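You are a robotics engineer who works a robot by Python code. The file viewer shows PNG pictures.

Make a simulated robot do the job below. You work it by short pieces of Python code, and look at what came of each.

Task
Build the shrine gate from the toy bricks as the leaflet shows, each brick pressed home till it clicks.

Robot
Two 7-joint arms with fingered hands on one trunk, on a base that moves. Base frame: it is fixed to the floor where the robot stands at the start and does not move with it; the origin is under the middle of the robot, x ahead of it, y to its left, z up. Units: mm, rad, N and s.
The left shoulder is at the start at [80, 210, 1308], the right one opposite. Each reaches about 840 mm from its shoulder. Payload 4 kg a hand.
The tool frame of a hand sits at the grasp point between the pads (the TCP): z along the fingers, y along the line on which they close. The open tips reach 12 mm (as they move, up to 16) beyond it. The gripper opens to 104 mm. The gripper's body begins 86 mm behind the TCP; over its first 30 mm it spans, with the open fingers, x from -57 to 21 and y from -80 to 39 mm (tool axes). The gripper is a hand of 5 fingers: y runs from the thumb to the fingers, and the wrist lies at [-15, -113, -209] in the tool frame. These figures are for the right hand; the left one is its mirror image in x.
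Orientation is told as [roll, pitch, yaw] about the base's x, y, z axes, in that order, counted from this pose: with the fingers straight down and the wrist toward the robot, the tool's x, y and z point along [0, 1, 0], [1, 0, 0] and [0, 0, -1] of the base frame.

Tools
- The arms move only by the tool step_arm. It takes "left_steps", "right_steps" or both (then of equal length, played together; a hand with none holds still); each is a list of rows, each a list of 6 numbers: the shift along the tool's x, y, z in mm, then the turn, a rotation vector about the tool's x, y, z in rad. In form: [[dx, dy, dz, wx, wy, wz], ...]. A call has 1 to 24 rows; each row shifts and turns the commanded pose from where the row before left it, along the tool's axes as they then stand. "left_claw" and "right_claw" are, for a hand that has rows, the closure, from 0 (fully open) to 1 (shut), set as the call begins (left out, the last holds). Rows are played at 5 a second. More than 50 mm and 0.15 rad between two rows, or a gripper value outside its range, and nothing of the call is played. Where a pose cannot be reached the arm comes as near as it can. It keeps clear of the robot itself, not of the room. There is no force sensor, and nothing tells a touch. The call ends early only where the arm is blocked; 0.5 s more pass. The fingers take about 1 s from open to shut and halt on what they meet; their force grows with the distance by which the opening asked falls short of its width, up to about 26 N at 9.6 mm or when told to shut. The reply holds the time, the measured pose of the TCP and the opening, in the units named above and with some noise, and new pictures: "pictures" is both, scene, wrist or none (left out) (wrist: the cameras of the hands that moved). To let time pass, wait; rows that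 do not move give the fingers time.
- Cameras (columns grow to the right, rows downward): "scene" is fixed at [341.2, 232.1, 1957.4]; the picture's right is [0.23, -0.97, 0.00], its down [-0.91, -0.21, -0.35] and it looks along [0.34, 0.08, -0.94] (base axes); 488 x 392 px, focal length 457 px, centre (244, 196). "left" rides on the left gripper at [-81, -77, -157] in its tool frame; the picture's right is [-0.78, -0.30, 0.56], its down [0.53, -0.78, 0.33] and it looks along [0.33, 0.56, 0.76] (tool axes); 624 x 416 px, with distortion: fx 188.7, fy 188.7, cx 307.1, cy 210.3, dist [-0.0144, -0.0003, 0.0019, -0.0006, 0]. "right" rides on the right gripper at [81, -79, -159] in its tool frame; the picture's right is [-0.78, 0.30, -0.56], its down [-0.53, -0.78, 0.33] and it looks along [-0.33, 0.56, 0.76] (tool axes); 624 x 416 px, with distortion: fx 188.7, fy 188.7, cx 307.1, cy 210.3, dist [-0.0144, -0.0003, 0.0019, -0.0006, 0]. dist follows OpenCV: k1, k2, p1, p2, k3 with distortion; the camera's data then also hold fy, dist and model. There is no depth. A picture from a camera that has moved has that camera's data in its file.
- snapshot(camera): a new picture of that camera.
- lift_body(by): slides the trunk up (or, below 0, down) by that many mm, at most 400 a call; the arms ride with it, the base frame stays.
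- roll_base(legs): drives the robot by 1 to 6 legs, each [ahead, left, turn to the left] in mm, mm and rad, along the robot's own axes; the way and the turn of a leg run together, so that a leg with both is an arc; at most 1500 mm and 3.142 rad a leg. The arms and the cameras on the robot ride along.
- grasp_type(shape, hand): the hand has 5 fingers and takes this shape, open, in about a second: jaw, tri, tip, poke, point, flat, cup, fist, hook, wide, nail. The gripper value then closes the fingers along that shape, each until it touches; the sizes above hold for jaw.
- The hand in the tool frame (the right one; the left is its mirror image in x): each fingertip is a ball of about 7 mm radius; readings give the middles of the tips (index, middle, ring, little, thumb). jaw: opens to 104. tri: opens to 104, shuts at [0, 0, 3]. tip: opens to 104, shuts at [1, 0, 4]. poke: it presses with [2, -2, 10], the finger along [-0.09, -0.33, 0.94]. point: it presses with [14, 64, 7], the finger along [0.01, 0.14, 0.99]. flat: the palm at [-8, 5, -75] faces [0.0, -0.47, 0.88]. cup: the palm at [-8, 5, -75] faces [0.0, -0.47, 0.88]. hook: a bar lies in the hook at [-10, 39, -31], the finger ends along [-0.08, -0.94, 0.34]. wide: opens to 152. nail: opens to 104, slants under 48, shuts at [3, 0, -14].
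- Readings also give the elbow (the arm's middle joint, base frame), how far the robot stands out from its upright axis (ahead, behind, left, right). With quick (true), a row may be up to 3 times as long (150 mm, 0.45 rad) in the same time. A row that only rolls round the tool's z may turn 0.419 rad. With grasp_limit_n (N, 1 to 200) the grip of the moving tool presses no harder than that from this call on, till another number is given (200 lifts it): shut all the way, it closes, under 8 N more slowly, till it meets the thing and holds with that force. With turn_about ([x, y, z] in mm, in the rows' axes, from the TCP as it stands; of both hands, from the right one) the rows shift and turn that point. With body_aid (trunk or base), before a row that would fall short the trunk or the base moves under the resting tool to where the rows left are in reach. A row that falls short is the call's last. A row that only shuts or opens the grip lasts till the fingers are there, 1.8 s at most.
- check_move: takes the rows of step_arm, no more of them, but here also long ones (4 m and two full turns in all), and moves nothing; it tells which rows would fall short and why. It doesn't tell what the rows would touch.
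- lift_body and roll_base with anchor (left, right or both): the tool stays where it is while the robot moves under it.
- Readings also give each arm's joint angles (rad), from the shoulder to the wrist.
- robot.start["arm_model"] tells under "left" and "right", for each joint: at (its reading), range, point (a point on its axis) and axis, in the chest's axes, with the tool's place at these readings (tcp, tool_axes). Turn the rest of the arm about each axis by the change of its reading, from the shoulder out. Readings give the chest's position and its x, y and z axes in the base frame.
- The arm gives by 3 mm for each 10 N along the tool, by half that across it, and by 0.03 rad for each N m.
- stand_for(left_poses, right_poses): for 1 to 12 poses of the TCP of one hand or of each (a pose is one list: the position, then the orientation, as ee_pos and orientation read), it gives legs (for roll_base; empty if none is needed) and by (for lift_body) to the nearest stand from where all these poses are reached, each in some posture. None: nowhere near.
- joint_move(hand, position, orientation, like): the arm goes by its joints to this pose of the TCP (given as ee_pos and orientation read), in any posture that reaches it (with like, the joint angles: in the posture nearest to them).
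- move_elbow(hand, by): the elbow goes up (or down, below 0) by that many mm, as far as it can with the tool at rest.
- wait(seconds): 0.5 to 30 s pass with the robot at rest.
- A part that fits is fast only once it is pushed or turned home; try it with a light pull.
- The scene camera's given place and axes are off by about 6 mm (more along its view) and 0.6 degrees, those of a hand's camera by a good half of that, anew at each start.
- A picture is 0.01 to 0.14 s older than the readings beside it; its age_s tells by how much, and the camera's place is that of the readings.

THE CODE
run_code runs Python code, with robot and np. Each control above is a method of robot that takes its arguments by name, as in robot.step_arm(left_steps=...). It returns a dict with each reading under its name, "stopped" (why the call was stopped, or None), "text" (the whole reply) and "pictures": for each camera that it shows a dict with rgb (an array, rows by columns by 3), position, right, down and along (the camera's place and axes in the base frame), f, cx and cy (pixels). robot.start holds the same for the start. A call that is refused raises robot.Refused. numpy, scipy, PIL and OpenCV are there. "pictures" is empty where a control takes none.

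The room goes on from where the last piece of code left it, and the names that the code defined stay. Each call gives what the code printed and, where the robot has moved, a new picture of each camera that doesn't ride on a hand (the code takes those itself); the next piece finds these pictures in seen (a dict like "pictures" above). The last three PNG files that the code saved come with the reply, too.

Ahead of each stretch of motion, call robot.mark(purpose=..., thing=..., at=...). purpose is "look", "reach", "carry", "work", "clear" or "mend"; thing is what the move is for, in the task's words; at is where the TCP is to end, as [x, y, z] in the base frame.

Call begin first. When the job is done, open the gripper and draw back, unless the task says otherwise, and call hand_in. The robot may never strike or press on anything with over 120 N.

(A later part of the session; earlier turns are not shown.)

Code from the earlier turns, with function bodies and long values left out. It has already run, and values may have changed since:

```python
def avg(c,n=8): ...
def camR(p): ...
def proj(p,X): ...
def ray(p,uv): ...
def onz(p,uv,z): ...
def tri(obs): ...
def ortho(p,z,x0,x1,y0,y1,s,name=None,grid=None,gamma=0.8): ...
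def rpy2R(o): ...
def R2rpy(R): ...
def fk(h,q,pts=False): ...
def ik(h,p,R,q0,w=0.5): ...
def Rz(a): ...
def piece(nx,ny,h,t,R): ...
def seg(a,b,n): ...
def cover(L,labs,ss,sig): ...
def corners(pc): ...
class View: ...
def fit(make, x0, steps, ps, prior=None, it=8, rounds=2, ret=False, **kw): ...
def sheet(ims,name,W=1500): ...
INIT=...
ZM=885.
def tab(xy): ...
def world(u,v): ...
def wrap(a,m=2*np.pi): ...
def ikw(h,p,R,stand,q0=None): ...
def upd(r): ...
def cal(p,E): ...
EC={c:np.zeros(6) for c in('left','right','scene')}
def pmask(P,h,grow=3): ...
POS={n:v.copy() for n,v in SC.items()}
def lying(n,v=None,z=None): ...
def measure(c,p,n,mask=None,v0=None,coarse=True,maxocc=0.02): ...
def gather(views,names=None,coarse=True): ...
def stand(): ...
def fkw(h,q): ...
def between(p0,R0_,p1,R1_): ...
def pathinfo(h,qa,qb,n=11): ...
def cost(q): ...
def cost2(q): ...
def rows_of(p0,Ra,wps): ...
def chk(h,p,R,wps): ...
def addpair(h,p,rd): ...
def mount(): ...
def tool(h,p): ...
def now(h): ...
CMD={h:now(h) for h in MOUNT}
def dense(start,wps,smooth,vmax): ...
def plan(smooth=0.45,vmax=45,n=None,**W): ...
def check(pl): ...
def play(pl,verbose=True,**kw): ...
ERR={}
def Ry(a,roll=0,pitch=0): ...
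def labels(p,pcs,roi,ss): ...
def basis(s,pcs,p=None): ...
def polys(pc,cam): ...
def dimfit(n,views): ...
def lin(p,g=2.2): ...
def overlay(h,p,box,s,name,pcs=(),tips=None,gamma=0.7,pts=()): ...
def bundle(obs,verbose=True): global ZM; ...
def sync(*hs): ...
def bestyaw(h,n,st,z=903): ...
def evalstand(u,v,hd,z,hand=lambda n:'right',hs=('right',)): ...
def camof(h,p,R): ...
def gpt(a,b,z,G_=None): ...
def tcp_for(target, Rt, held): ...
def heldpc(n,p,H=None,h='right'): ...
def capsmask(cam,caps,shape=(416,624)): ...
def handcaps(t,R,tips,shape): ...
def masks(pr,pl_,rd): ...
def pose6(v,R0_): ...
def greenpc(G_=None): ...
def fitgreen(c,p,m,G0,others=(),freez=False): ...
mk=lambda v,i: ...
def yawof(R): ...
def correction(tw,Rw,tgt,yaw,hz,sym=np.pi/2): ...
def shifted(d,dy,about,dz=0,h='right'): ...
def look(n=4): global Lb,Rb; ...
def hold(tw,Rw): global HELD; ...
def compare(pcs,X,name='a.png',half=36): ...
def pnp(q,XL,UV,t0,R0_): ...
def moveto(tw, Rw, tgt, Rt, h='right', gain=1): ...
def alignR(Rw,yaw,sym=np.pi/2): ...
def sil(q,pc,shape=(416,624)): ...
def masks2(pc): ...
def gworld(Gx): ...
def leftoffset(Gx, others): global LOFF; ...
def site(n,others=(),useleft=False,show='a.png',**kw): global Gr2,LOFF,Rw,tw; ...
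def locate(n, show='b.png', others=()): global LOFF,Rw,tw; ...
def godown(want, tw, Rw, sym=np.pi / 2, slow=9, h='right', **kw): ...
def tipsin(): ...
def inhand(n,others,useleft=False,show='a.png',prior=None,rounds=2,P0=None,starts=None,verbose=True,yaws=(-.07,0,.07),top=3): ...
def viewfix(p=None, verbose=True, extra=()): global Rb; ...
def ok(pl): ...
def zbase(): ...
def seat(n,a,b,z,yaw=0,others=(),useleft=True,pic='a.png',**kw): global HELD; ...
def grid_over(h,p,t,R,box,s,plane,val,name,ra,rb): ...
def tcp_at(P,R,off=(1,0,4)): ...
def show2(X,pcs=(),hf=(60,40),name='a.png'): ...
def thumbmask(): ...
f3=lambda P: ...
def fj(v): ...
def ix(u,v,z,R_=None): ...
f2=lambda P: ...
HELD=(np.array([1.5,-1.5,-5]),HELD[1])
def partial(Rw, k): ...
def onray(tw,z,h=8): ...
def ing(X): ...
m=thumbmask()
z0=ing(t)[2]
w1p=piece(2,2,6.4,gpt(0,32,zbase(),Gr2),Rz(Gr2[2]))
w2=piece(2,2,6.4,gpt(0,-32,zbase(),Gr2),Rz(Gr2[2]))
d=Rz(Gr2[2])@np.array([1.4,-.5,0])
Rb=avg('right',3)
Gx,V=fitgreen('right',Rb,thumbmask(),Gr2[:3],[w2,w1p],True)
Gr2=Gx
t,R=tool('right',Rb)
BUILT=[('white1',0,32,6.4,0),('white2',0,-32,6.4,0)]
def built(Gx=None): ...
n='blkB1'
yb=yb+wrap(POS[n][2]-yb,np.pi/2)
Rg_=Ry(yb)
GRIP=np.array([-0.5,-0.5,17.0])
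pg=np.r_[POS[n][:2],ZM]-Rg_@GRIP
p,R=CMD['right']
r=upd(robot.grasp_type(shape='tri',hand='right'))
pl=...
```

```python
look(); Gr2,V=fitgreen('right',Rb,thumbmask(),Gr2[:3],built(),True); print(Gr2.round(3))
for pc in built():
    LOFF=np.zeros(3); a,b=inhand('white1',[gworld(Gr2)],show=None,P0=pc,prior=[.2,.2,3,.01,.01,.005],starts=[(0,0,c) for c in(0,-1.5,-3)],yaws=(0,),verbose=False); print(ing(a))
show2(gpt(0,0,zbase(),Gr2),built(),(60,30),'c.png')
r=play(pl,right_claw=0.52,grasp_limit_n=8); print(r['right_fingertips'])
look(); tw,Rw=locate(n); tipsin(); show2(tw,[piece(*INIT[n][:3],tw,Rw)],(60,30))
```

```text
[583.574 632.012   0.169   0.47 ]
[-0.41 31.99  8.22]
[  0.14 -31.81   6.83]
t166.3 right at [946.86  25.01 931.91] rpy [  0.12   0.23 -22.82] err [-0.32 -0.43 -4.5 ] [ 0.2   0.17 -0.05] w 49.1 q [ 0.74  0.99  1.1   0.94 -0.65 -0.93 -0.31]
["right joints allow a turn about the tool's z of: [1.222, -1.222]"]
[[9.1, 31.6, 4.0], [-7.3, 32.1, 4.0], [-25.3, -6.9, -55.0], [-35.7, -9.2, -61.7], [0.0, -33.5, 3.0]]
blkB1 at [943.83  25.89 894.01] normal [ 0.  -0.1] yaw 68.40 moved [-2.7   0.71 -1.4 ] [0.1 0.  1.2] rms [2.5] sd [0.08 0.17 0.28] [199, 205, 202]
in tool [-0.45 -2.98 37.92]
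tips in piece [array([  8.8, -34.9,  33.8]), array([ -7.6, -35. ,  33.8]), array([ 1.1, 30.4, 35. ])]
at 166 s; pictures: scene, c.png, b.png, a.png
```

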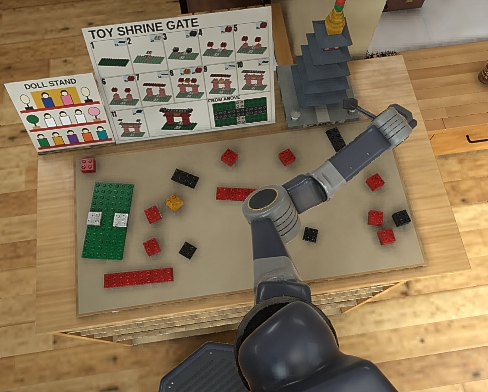

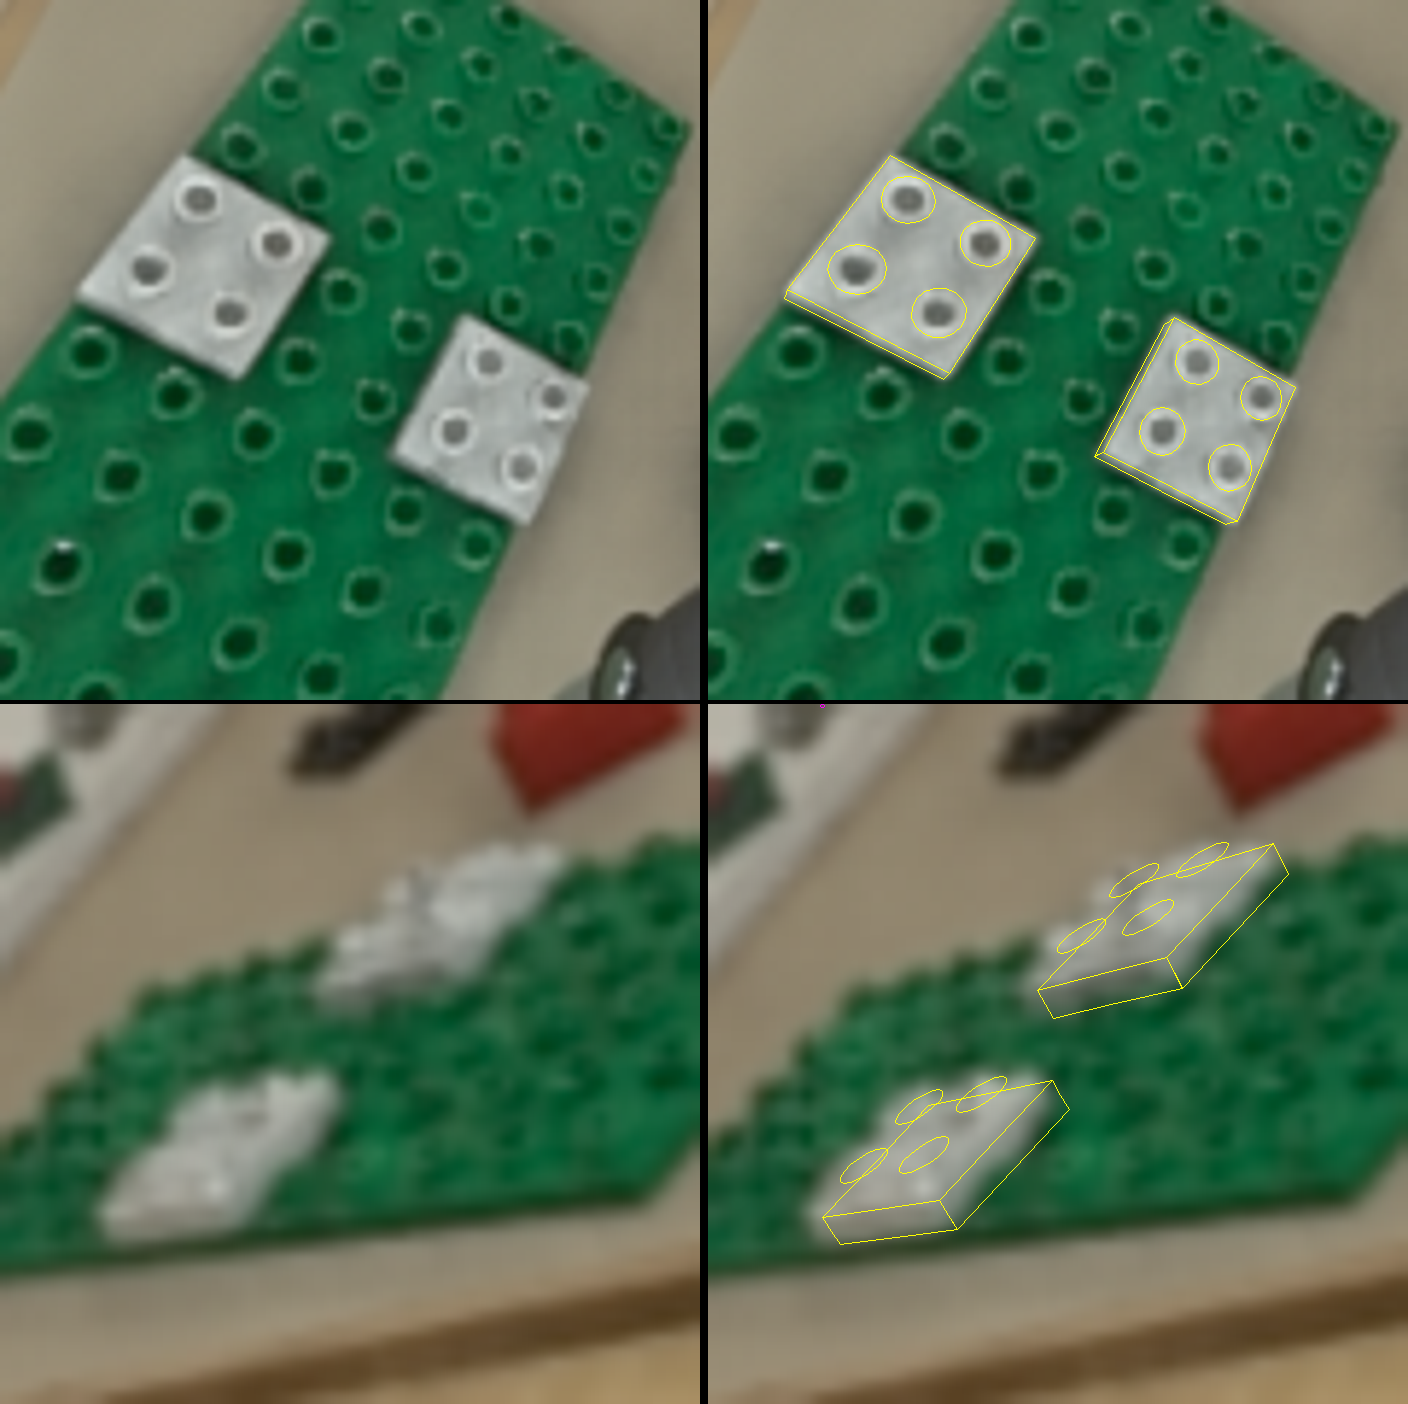

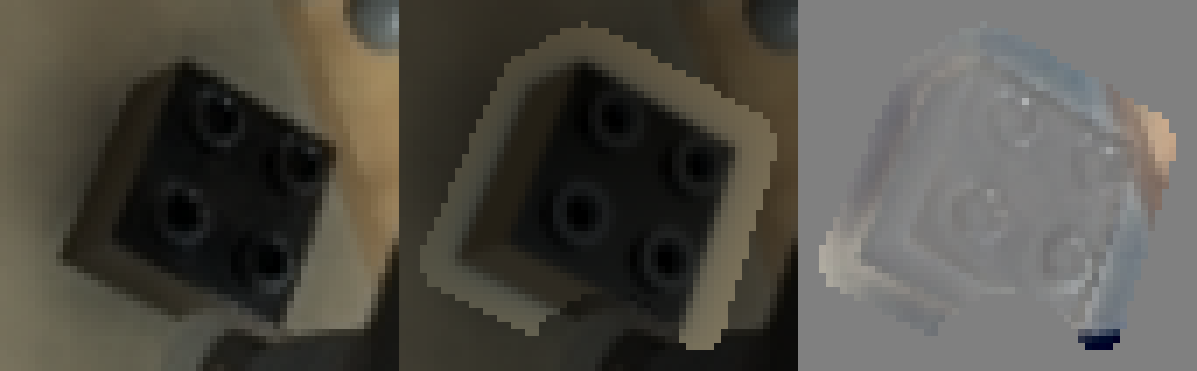

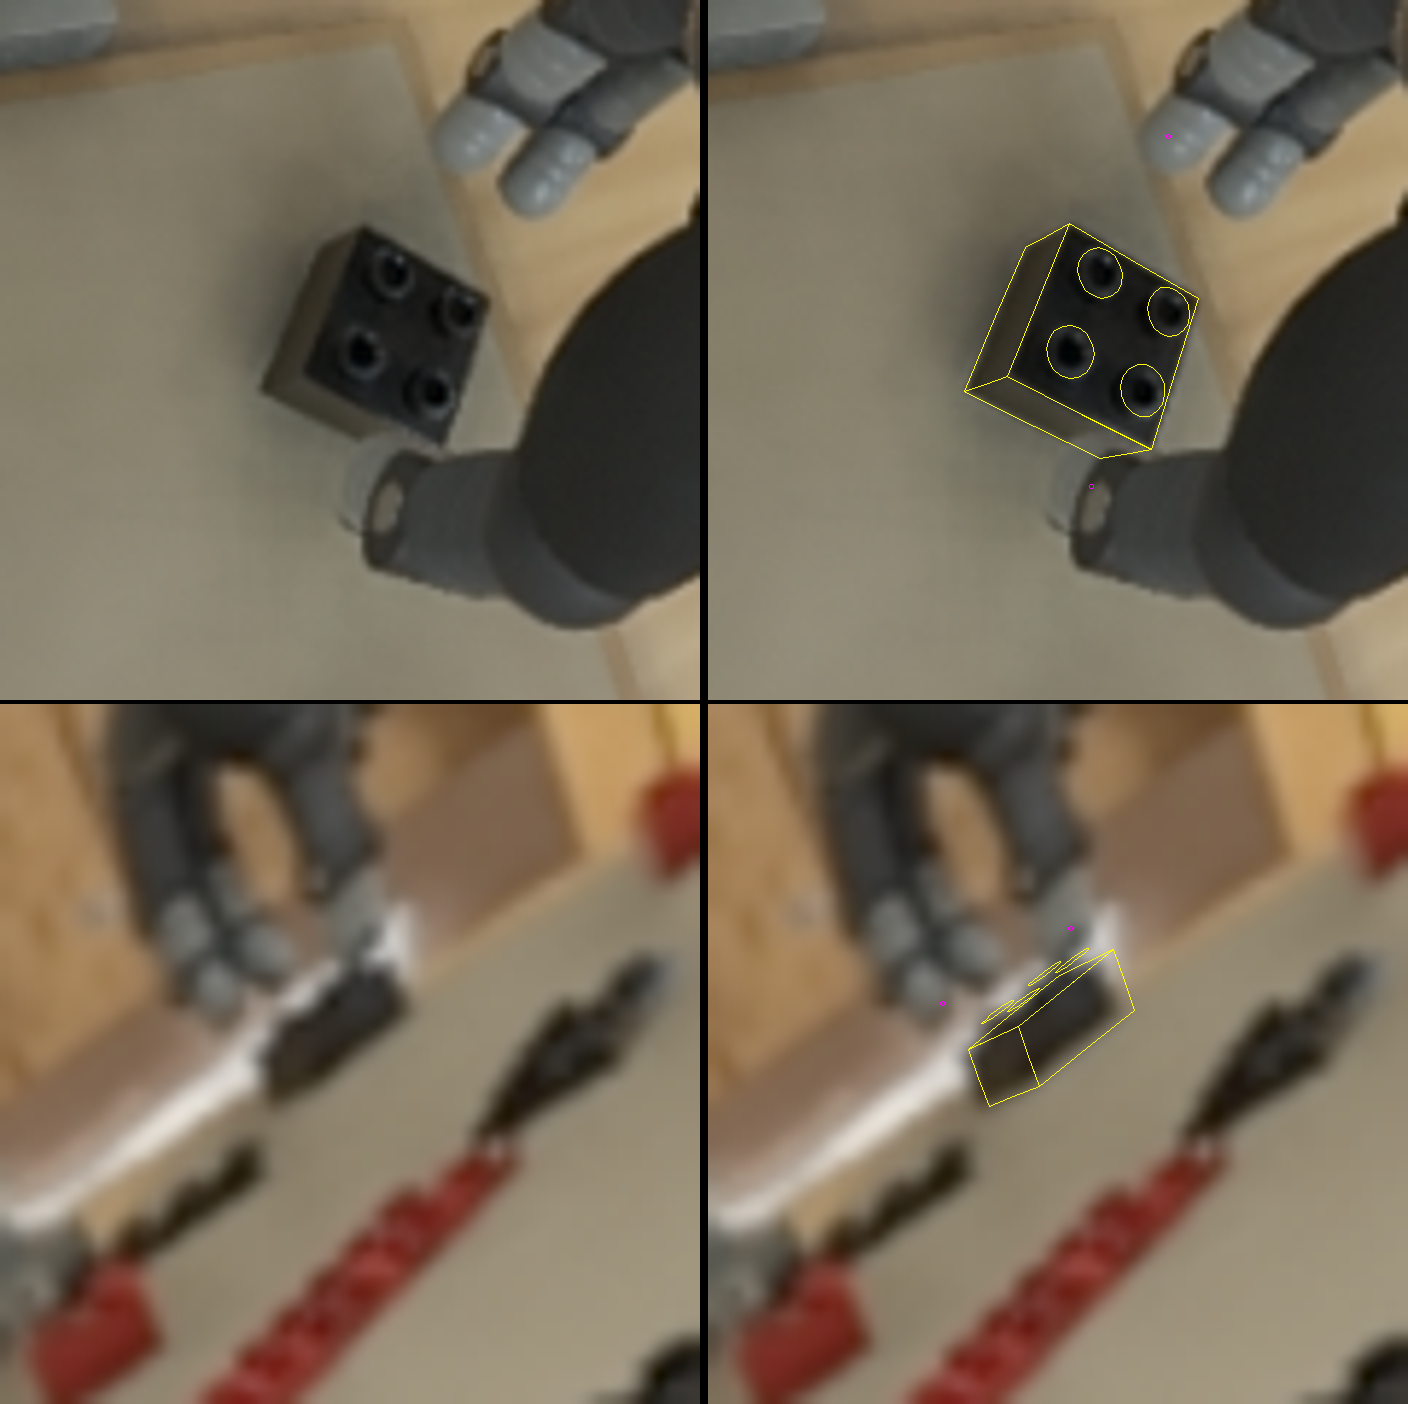

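```python
GRIP=np.array([0.5,-0.8,17.5])
r=godown(GRIP,tw,Rw)
p,R=CMD['right']
r=play({'right':[(p,R)]*3},right_claw=0.80,grasp_limit_n=10); print(r['right_fingertips'])
look(); LOFF=np.zeros(3); HELD=(GRIP.copy(),HELD[1])
tw,Rw=inhand(n,[],show='b.png'); hold(tw,Rw); print(HELD[0].round(1)); tipsin()
show2(tw,[piece(*INIT[n][:3],tw,Rw)],(45,15))
```

```text
t167.6 right at [945.16  25.06 912.46] rpy [  0.01   0.45 -21.29] err [ 0.45 -0.5  -3.54] [0.18 0.42 0.25] w 49.1 q [ 0.75  0.97  1.13  0.91 -0.63 -0.89 -0.35]
["right joints allow a turn about the tool's z of: [1.222, -1.047]"]
t169.1 right at [946.04  23.57 913.48] rpy [ -0.07   0.15 -21.41] err [ 1.33 -1.99 -2.52] [-0.01  0.17  0.14] w 22.9 q [ 0.75  0.97  1.13  0.91 -0.63 -0.88 -0.35]
["right joints allow a turn about the tool's z of: [1.222, -1.047]"]
[[9.3, 18.6, 4.0], [-9.7, 18.5, 3.1], [-24.4, -7.4, -59.8], [-35.6, -8.2, -64.5], [1.2, -18.2, 3.0]]
blkB1 at [945.88  24.96 895.62] normal [ 3.3 -3. ] yaw 66.85 moved [ 0.45  0.64 -0.37] [ 3.   3.4 -3. ] rms [1.4] sd [0.18 0.26 0.32] [110, 114, 115]
[ 1.3 -0.6 17.9]
tips in piece [array([  9. , -17.9,  14.9]), array([-10. , -18.3,  16.4]), array([-0.2, 18.6, 13.6])]
at 169 s; pictures: scene, b.png, a.png
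```

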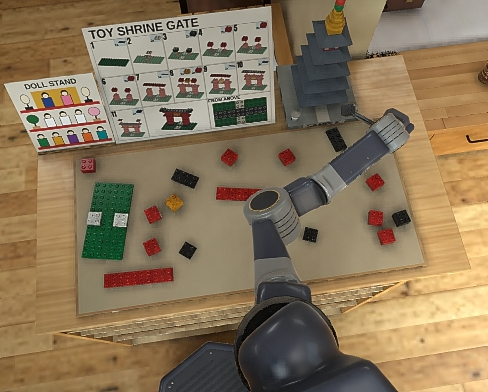

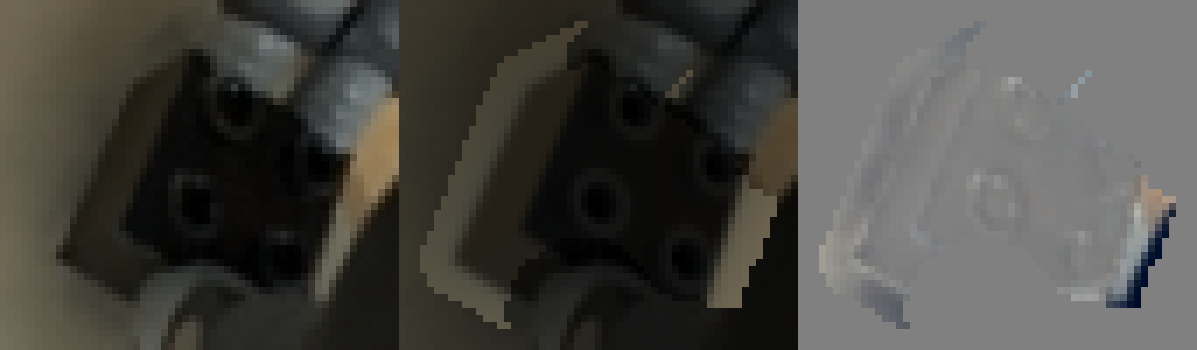

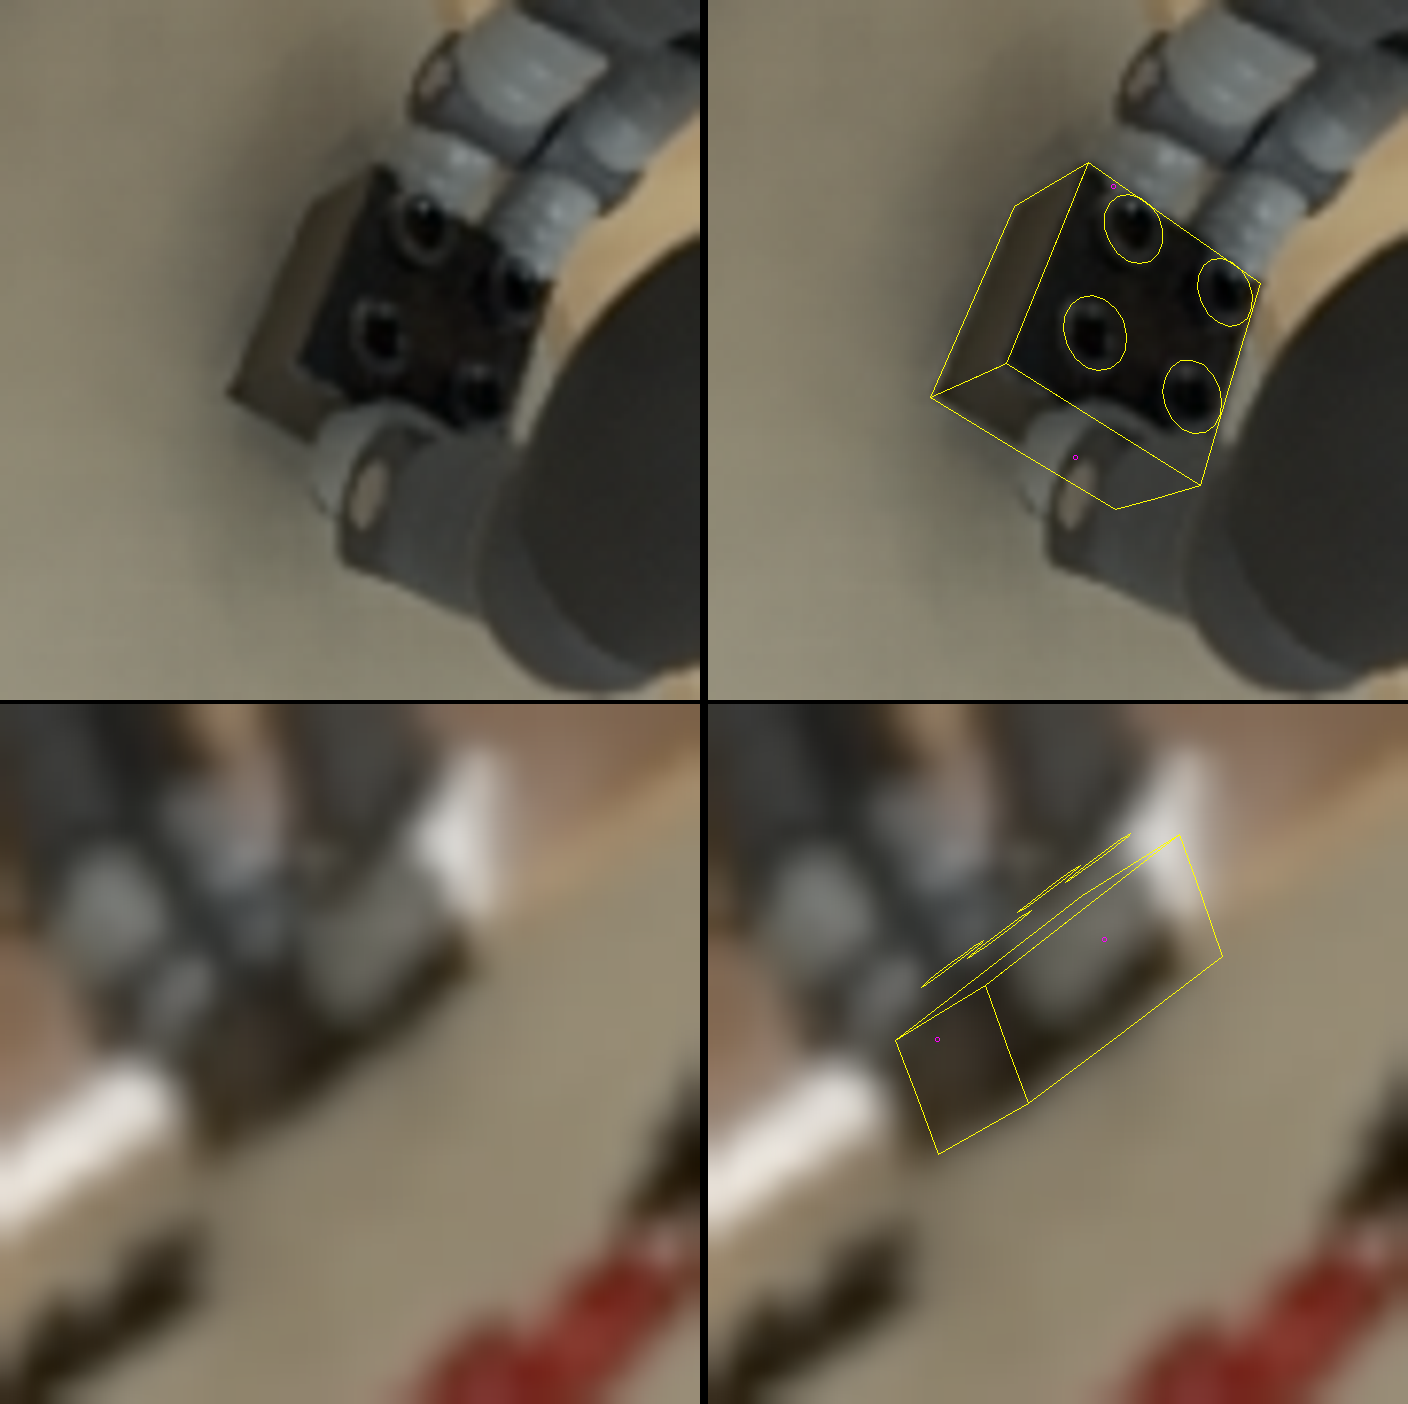

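```python
p,R=CMD['right']
robot.mark(purpose='carry',thing='black 2x2 brick',at=(gpt(48,0,zbase(),Gr2)+[0,0,17.5]).round().tolist())
r=play(plan(right=[(p+[0,0,8],R,8),(p+[-6,10,34],R,20)],smooth=0.3)); print(r['right_fingertips'])
look(); tw,Rw=inhand(n,[],show='b.png'); hold(tw,Rw); print(HELD[0].round(1)); tipsin()
show2(tw,[piece(*INIT[n][:3],tw,Rw)],(45,15))
```

```text
t170.4 right at [941.11  36.26 947.4 ] rpy [  0.06   0.3  -21.39] err [ 2.4  0.7 -2.6] [0.17 0.26 0.15] w 21.2 q [ 0.68  0.99  1.12  1.02 -0.64 -0.99 -0.35]
["right joints allow a turn about the tool's z of: [1.222, -1.222]"]
[[7.8, 18.0, 3.8], [-9.2, 18.0, 3.8], [-24.9, -5.8, -63.2], [-36.0, -7.7, -68.1], [-0.2, -17.3, 3.2]]
blkB1 at [941.    37.21 929.14] normal [ 3.1 -1.1] yaw 67.62 moved [ 0.08 -0.49 -0.39] [-2.  -0.3  0.8] rms [1.4] sd [0.13 0.17 0.2 ] [124, 125, 126]
[ 0.8 -0.4 18.3]
tips in piece [array([  7.2, -17.4,  15.4]), array([ -9.8, -17.7,  15.4]), array([-1.4, 17.7, 14.1])]
at 170 s; pictures: scene, b.png, a.png
```

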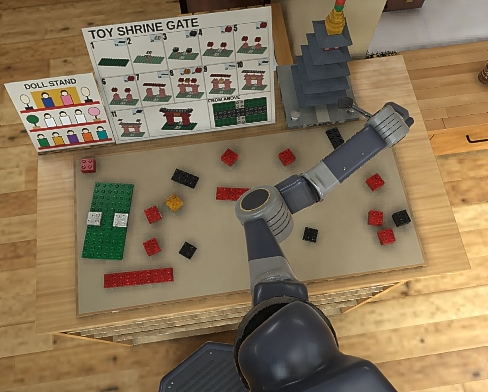

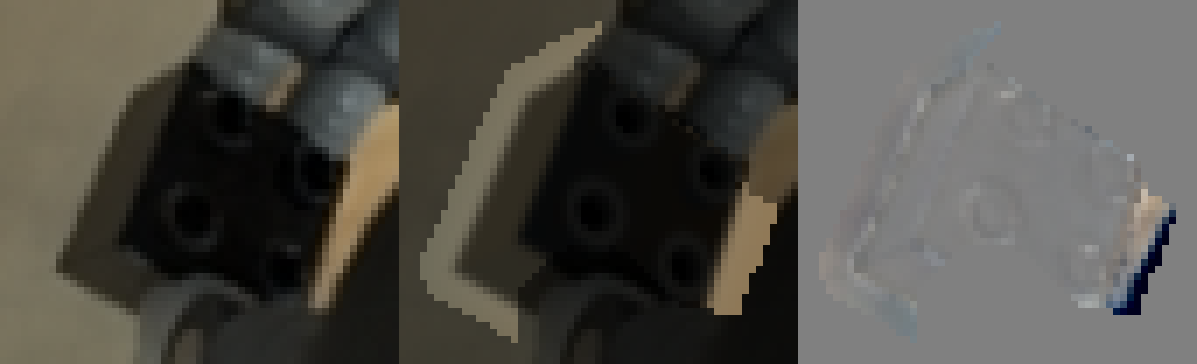

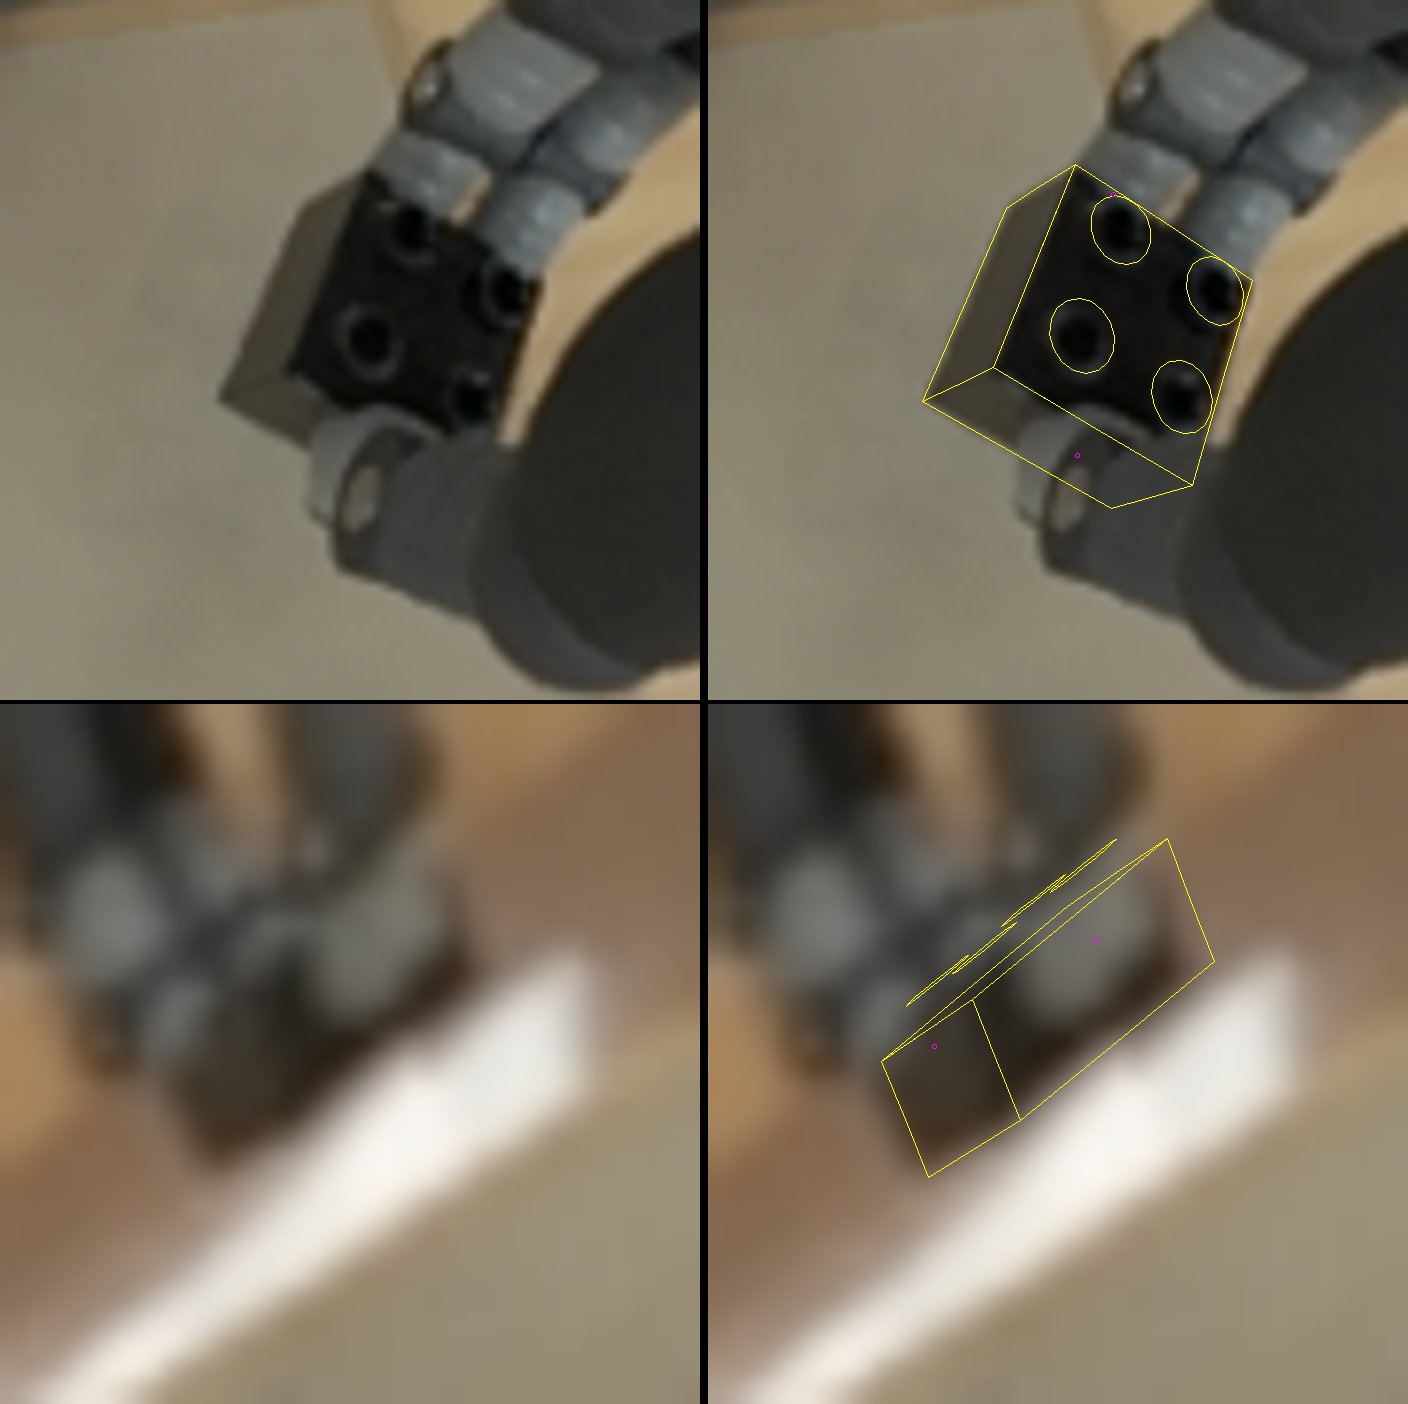

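```python
def carry_plan(tgt,yaw,zmid,mid=None,clear=10,up=None):
    # tgt: underside middle of the held piece when it touches the studs
    Rh=Ry(yaw); dy=wrap(yawof(Rh@HELD[1])-Gr2[2],np.pi/2); Rh=Ry(yaw-dy)
    hv=tgt+[0,0,clear]-Rh@HELD[0]+DC; p,R=CMD['right']; y0=R2rpy(R)[2]; W=[]
    if up: W.append((p+[0,0,8],R,8)); W.append((p+[0,0,up],R,25))
    d=hv-p; d[2]=0; L=np.linalg.norm(d); e=d/L
    if mid is not None: W.append((np.r_[mid[:2],zmid],Ry(mid[2])))
    else: W.append((np.r_[(p+d*.45)[:2],zmid],Ry(y0+(yaw-dy-y0)*.45)))
    W+= [(np.r_[(hv-e*min(25,L*.2))[:2],max(hv[2]+22,zmid-15)],Rh),(hv,Rh,14)]
    return plan(right=W)
DC=np.array([1.2,1.8,1.0])
pl=carry_plan(gpt(48,0,zbase()+4.5,Gr2),Gr2[2],ZM+85); print(ok(pl),len(pl['right']))
r=play(pl); print(r['right_fingertips'])
def site2(n,useleft=False,**kw):
    global Gr2,tw,Rw,LOFF
    look(); P0=heldpc(n,Rb); m=masks2(P0)[0]|thumbmask()
    Gr2,V1=fitgreen('right',Rb,m,Gr2[:3],built()+[P0],True); print('green',Gr2.round(3),'rms %.1f'%V1.rms)
    LOFF=np.zeros(3)
    if useleft: leftoffset(Gr2,built()+[P0]); print('LOFF',LOFF.round(2))
    tw,Rw=inhand(n,[gworld(Gr2)]+built(),useleft=useleft,show='b.png',**kw); hold(tw,Rw)
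    print('in green frame',ing(tw),'yaw %.2f'%np.degrees(wrap(yawof(Rw)-Gr2[2],np.pi/2)),'in tool',HELD[0].round(2)); tipsin()
site2(n,True); show2(tw,[piece(*INIT[n][:3],tw,Rw)],(45,22))
```

```text
every row is in reach 20
t175.0 right at [632.75 641.07 935.58] rpy [ 0.34  0.24 11.18] err [ 0.17 -0.08 -0.46] [0.29 0.3  0.49] w 21.9 q [-0.86  0.83  1.04  1.21 -1.08 -1.15  0.68]
["right joints allow a turn about the tool's z of: [1.222, -2.618]"]
[[7.8, 19.5, 4.2], [-8.6, 18.8, 3.6], [-24.8, -4.3, -64.1], [-36.9, -5.6, -70.0], [-0.2, -17.3, 3.2]]
green [584.741 631.681   0.172  -0.125] rms 2.8
LOFF [-1.77  0.99  0.62]
blkB1 at [632.15 643.33 918.9 ] normal [ 1.5 -1.2] yaw 101.09 moved [-0.    1.43  1.58] [ 1.7 -1.7  0.8] rms [1.3, 1.9] sd [0.44 0.25 0.56] [71, 72, 71]
in green frame [48.7   3.36 23.62] yaw 1.22 in tool [ 2.24 -0.09 16.69]
tips in piece [array([  5.9, -19.4,  12.7]), array([-10.5, -18.7,  13.6]), array([-2.2, 17.4, 13.2])]
at 175 s; pictures: scene, b.png, a.png
```

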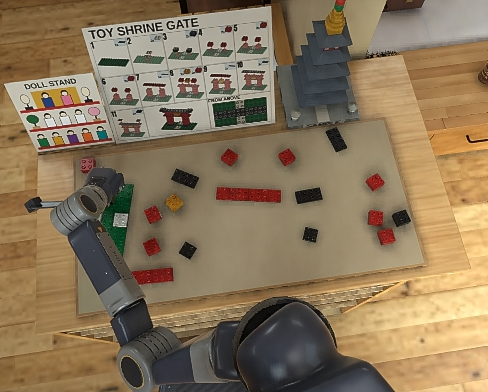

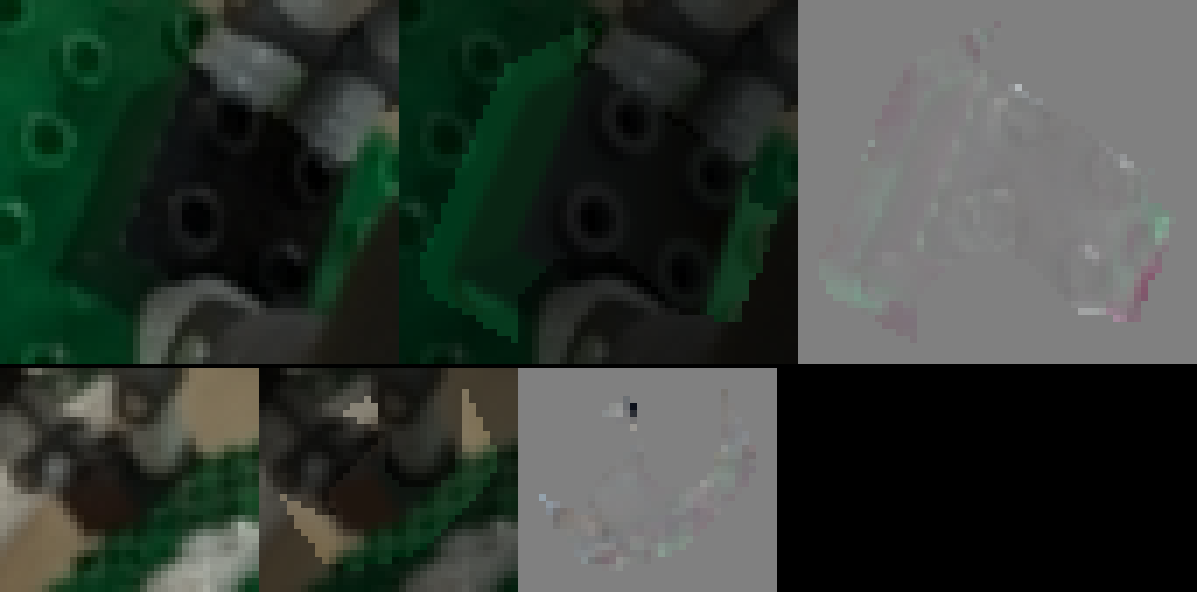

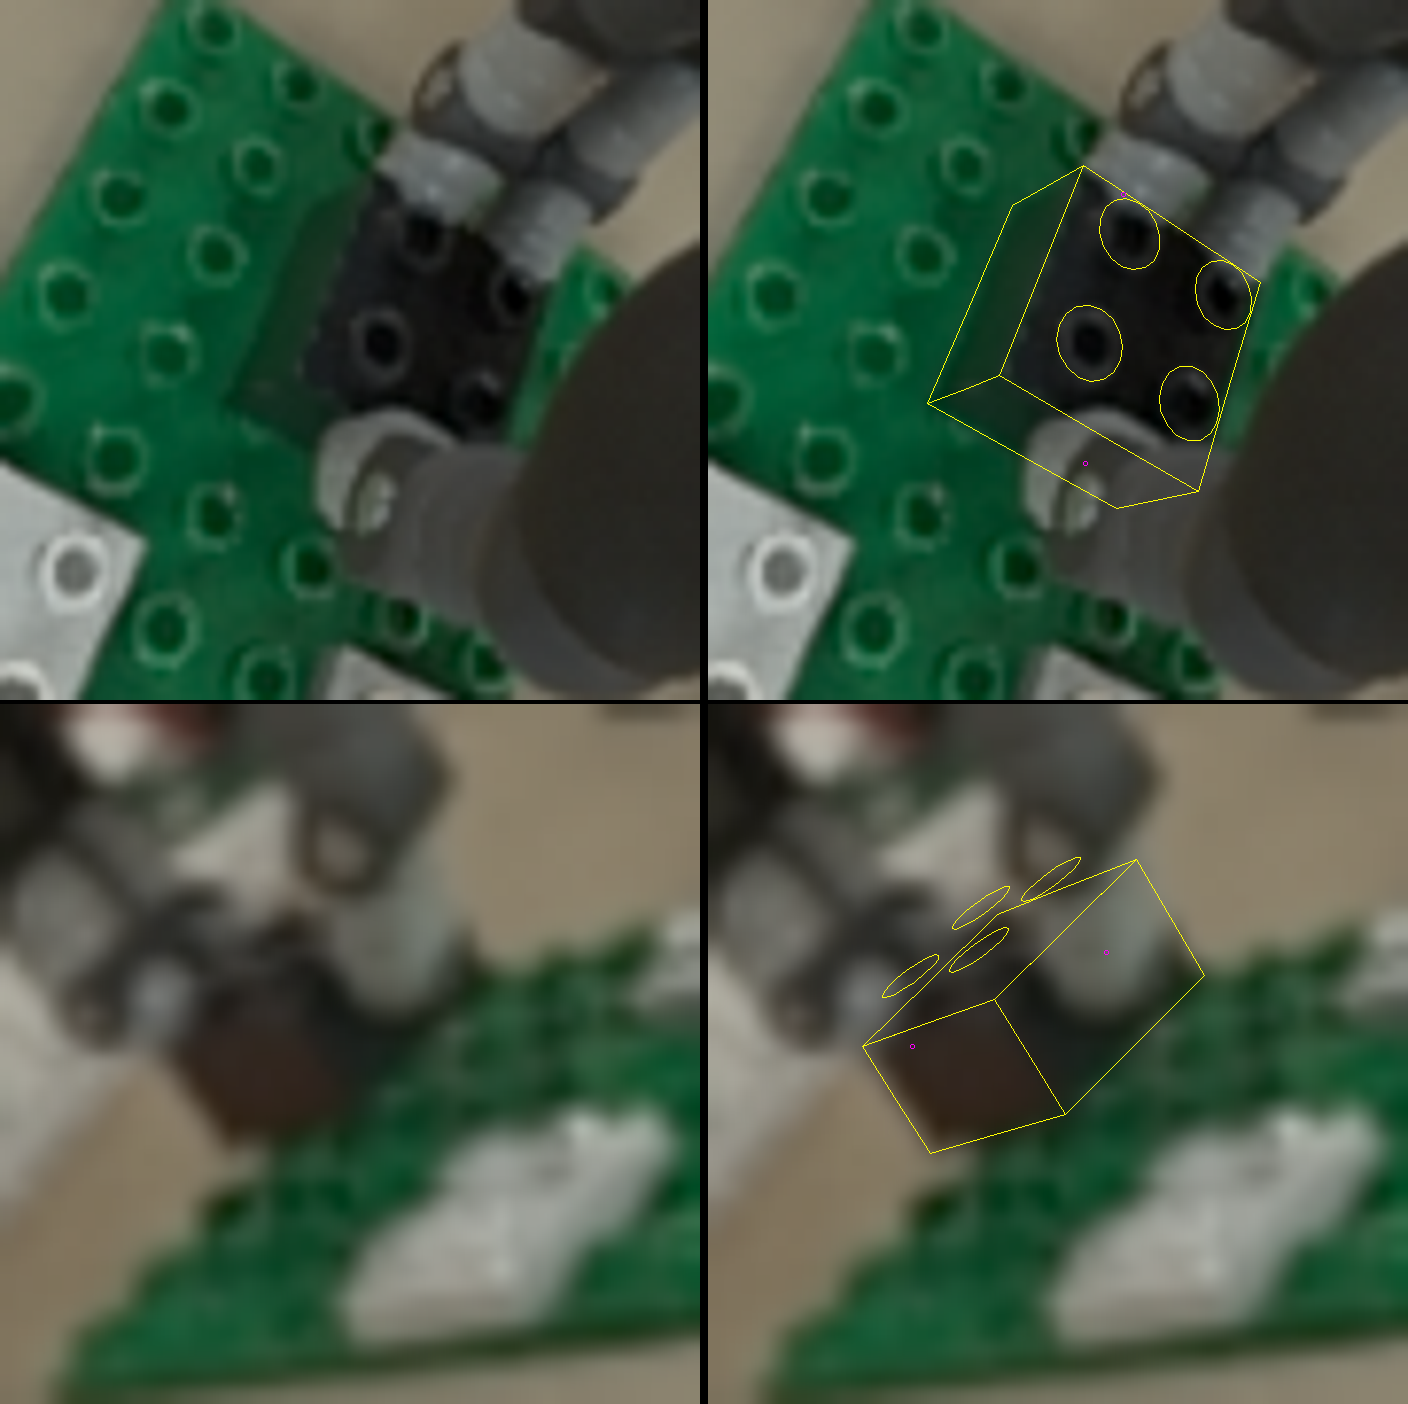

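```python
def attool(tw,Rw,ztool,h=14):
    # slide the measured place along the line of sight till it has the known depth in the grip
    t,R=tool('right',Rb); cam=cal(Rb,EC['right'])['position']; top=tw+Rw[:,2]*h; d=top-cam
    k=(ztool-(R.T@(tw-t))[2])/(R[:,2]@d); return tw+k*d
tw_=attool(tw,Rw,17.4); print(ing(tw_))
p,R=moveto(tw_,partial(Rw,np.array([.5,.5])),gpt(48,0,zbase()+3.0,Gr2),alignR(Rw,Gr2[2]))
r=play(plan(right=[(p+[0,0,4],R,6),(p,R,3)],smooth=0.3)); print(r['right_fingertips'])
site2(n,True); tg=piece(*INIT[n][:3],gpt(48,0,zbase()+2.9,Gr2),Rz(Gr2[2])); show2(tw,[tg],(40,22))
```

```text
[49.05  3.04 22.91]
t176.5 right at [631.2  638.54 923.54] rpy [-0.47 -0.56  9.59] err [-0.6   0.37  0.98] [0.27 0.13 0.13] w 21.8 q [-0.86  0.82  1.04  1.17 -1.11 -1.14  0.74]
["right joints allow a turn about the tool's z of: [1.047, -2.618]"]
[[9.3, 18.9, 4.1], [-9.0, 18.6, 3.4], [-24.1, -4.8, -62.9], [-36.6, -6.8, -68.3], [-0.2, -17.3, 3.2]]
green [583.905 631.762   0.171  -1.269] rms 3.0
LOFF [-2.83 -0.15 -1.11]
blkB1 at [630.65 640.59 904.13] normal [ 0.1 -0.3] yaw 100.51 moved [-0.28 -0.03 -2.7 ] [-0.3 -0.5  1. ] rms [1.2, 2.2] sd [0.59 0.36 0.6 ] [115, 114, 114]
in green frame [47.56  0.72  9.98] yaw 0.69 in tool [ 2.27 -0.4  19.39]
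tips in piece [array([  6.9, -19.3,  15.4]), array([-11.3, -18.7,  16.3]), array([-2. , 17.1, 16.1])]
at 177 s; pictures: scene, b.png, a.png
```

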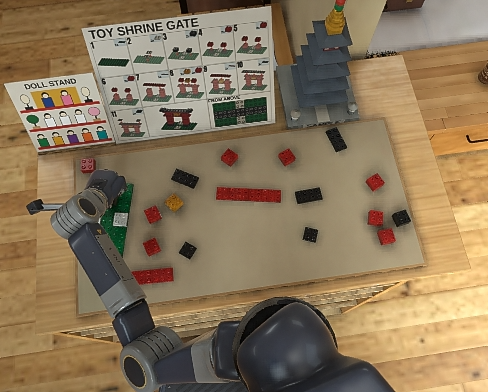

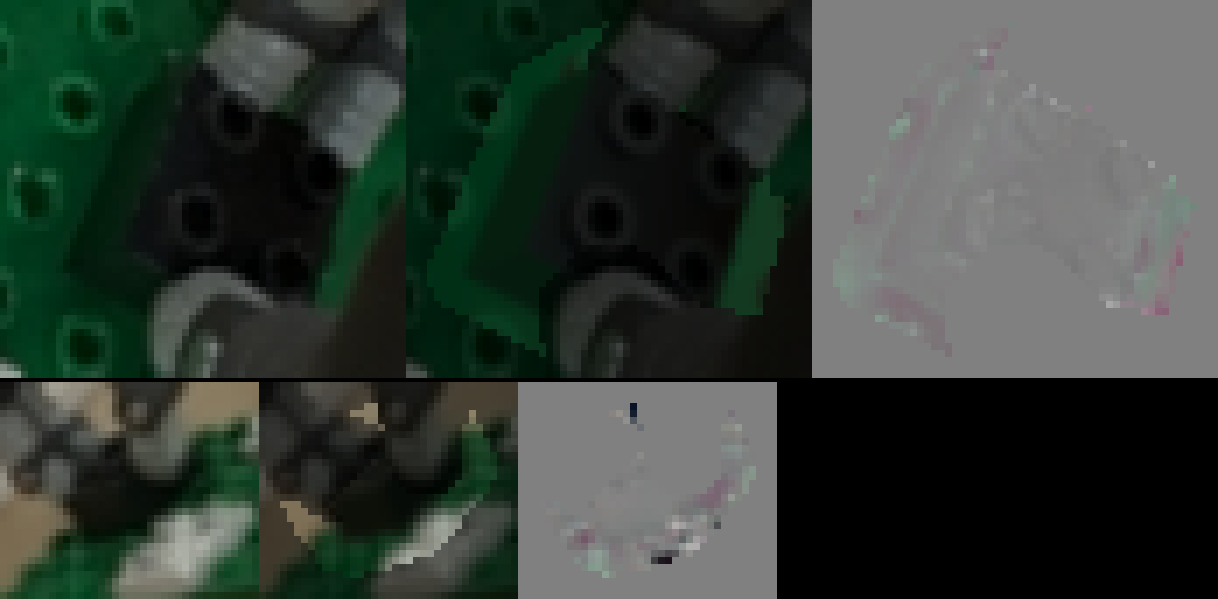

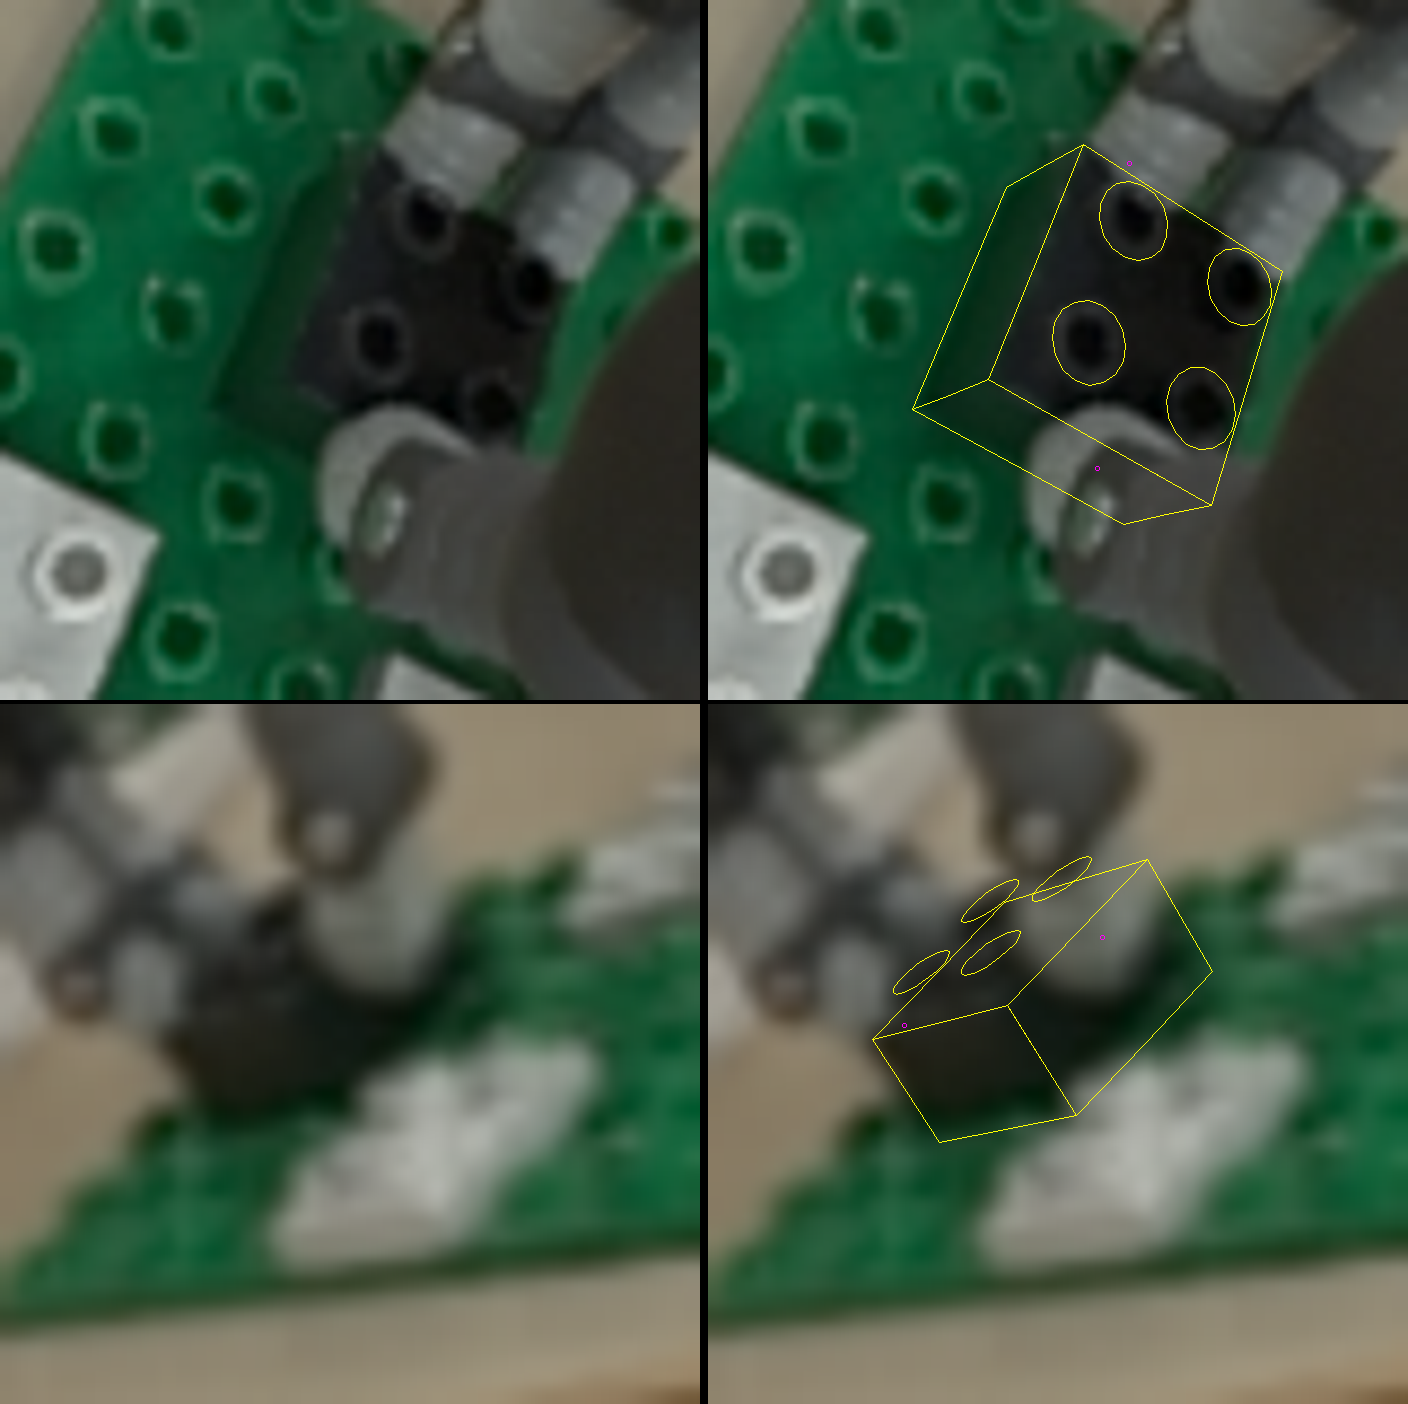

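```python
p,R=CMD['right']; d=Rz(Gr2[2])@np.array([.3,-.5,0])
robot.mark(purpose='work',thing='black 2x2 brick: press it home',at=(p+[0,0,-8]).round().tolist())
r=play({'right':[(p+d+[0,0,-k],R) for k in (2.5,5.5,8)]}); print(r['right_fingertips'])
HELD=(HELD[0]+[0,0,-4],HELD[1])
site2(n,True,starts=[(0,0,c) for c in(0,-2,2,4)],yaws=(0,)); tg=piece(*INIT[n][:3],gpt(48,0,zbase(),Gr2),Rz(Gr2[2])); show2(tw,[tg],(40,22))
```

```text
t177.8 right at [632.98 638.35 919.37] rpy [-0.64 -0.69  9.55] err [0.79 0.63 4.81] [ 0.12 -0.03  0.08] w 21.2 q [-0.85  0.8   1.04  1.16 -1.11 -1.13  0.76]
["right joints allow a turn about the tool's z of: [1.047, -2.618]"]
[[9.3, 18.9, 4.1], [-7.8, 18.7, 4.2], [-24.9, -3.2, -65.0], [-38.3, -5.3, -70.0], [-0.2, -17.3, 3.2]]
green [585.803 633.49    0.17    0.63 ] rms 2.9
LOFF [-1.46  0.98  0.41]
blkB1 at [630.66 642.4  904.45] normal [ 1.9 -0.7] yaw 99.27 moved [-1.76  2.01  0.5 ] [ 0.5  2.  -1.2] rms [1.3, 2.4] sd [0.4  0.25 0.38] [64, 64, 65]
in green frame [45.72  1.18  8.41] yaw -0.49 in tool [ 4.54 -1.79 14.84]
tips in piece [array([  5.2, -20.2,  11.5]), array([-11.9, -20.1,  11.9]), array([-4.5, 16. , 11.1])]
at 178 s; pictures: scene, b.png, a.png
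```

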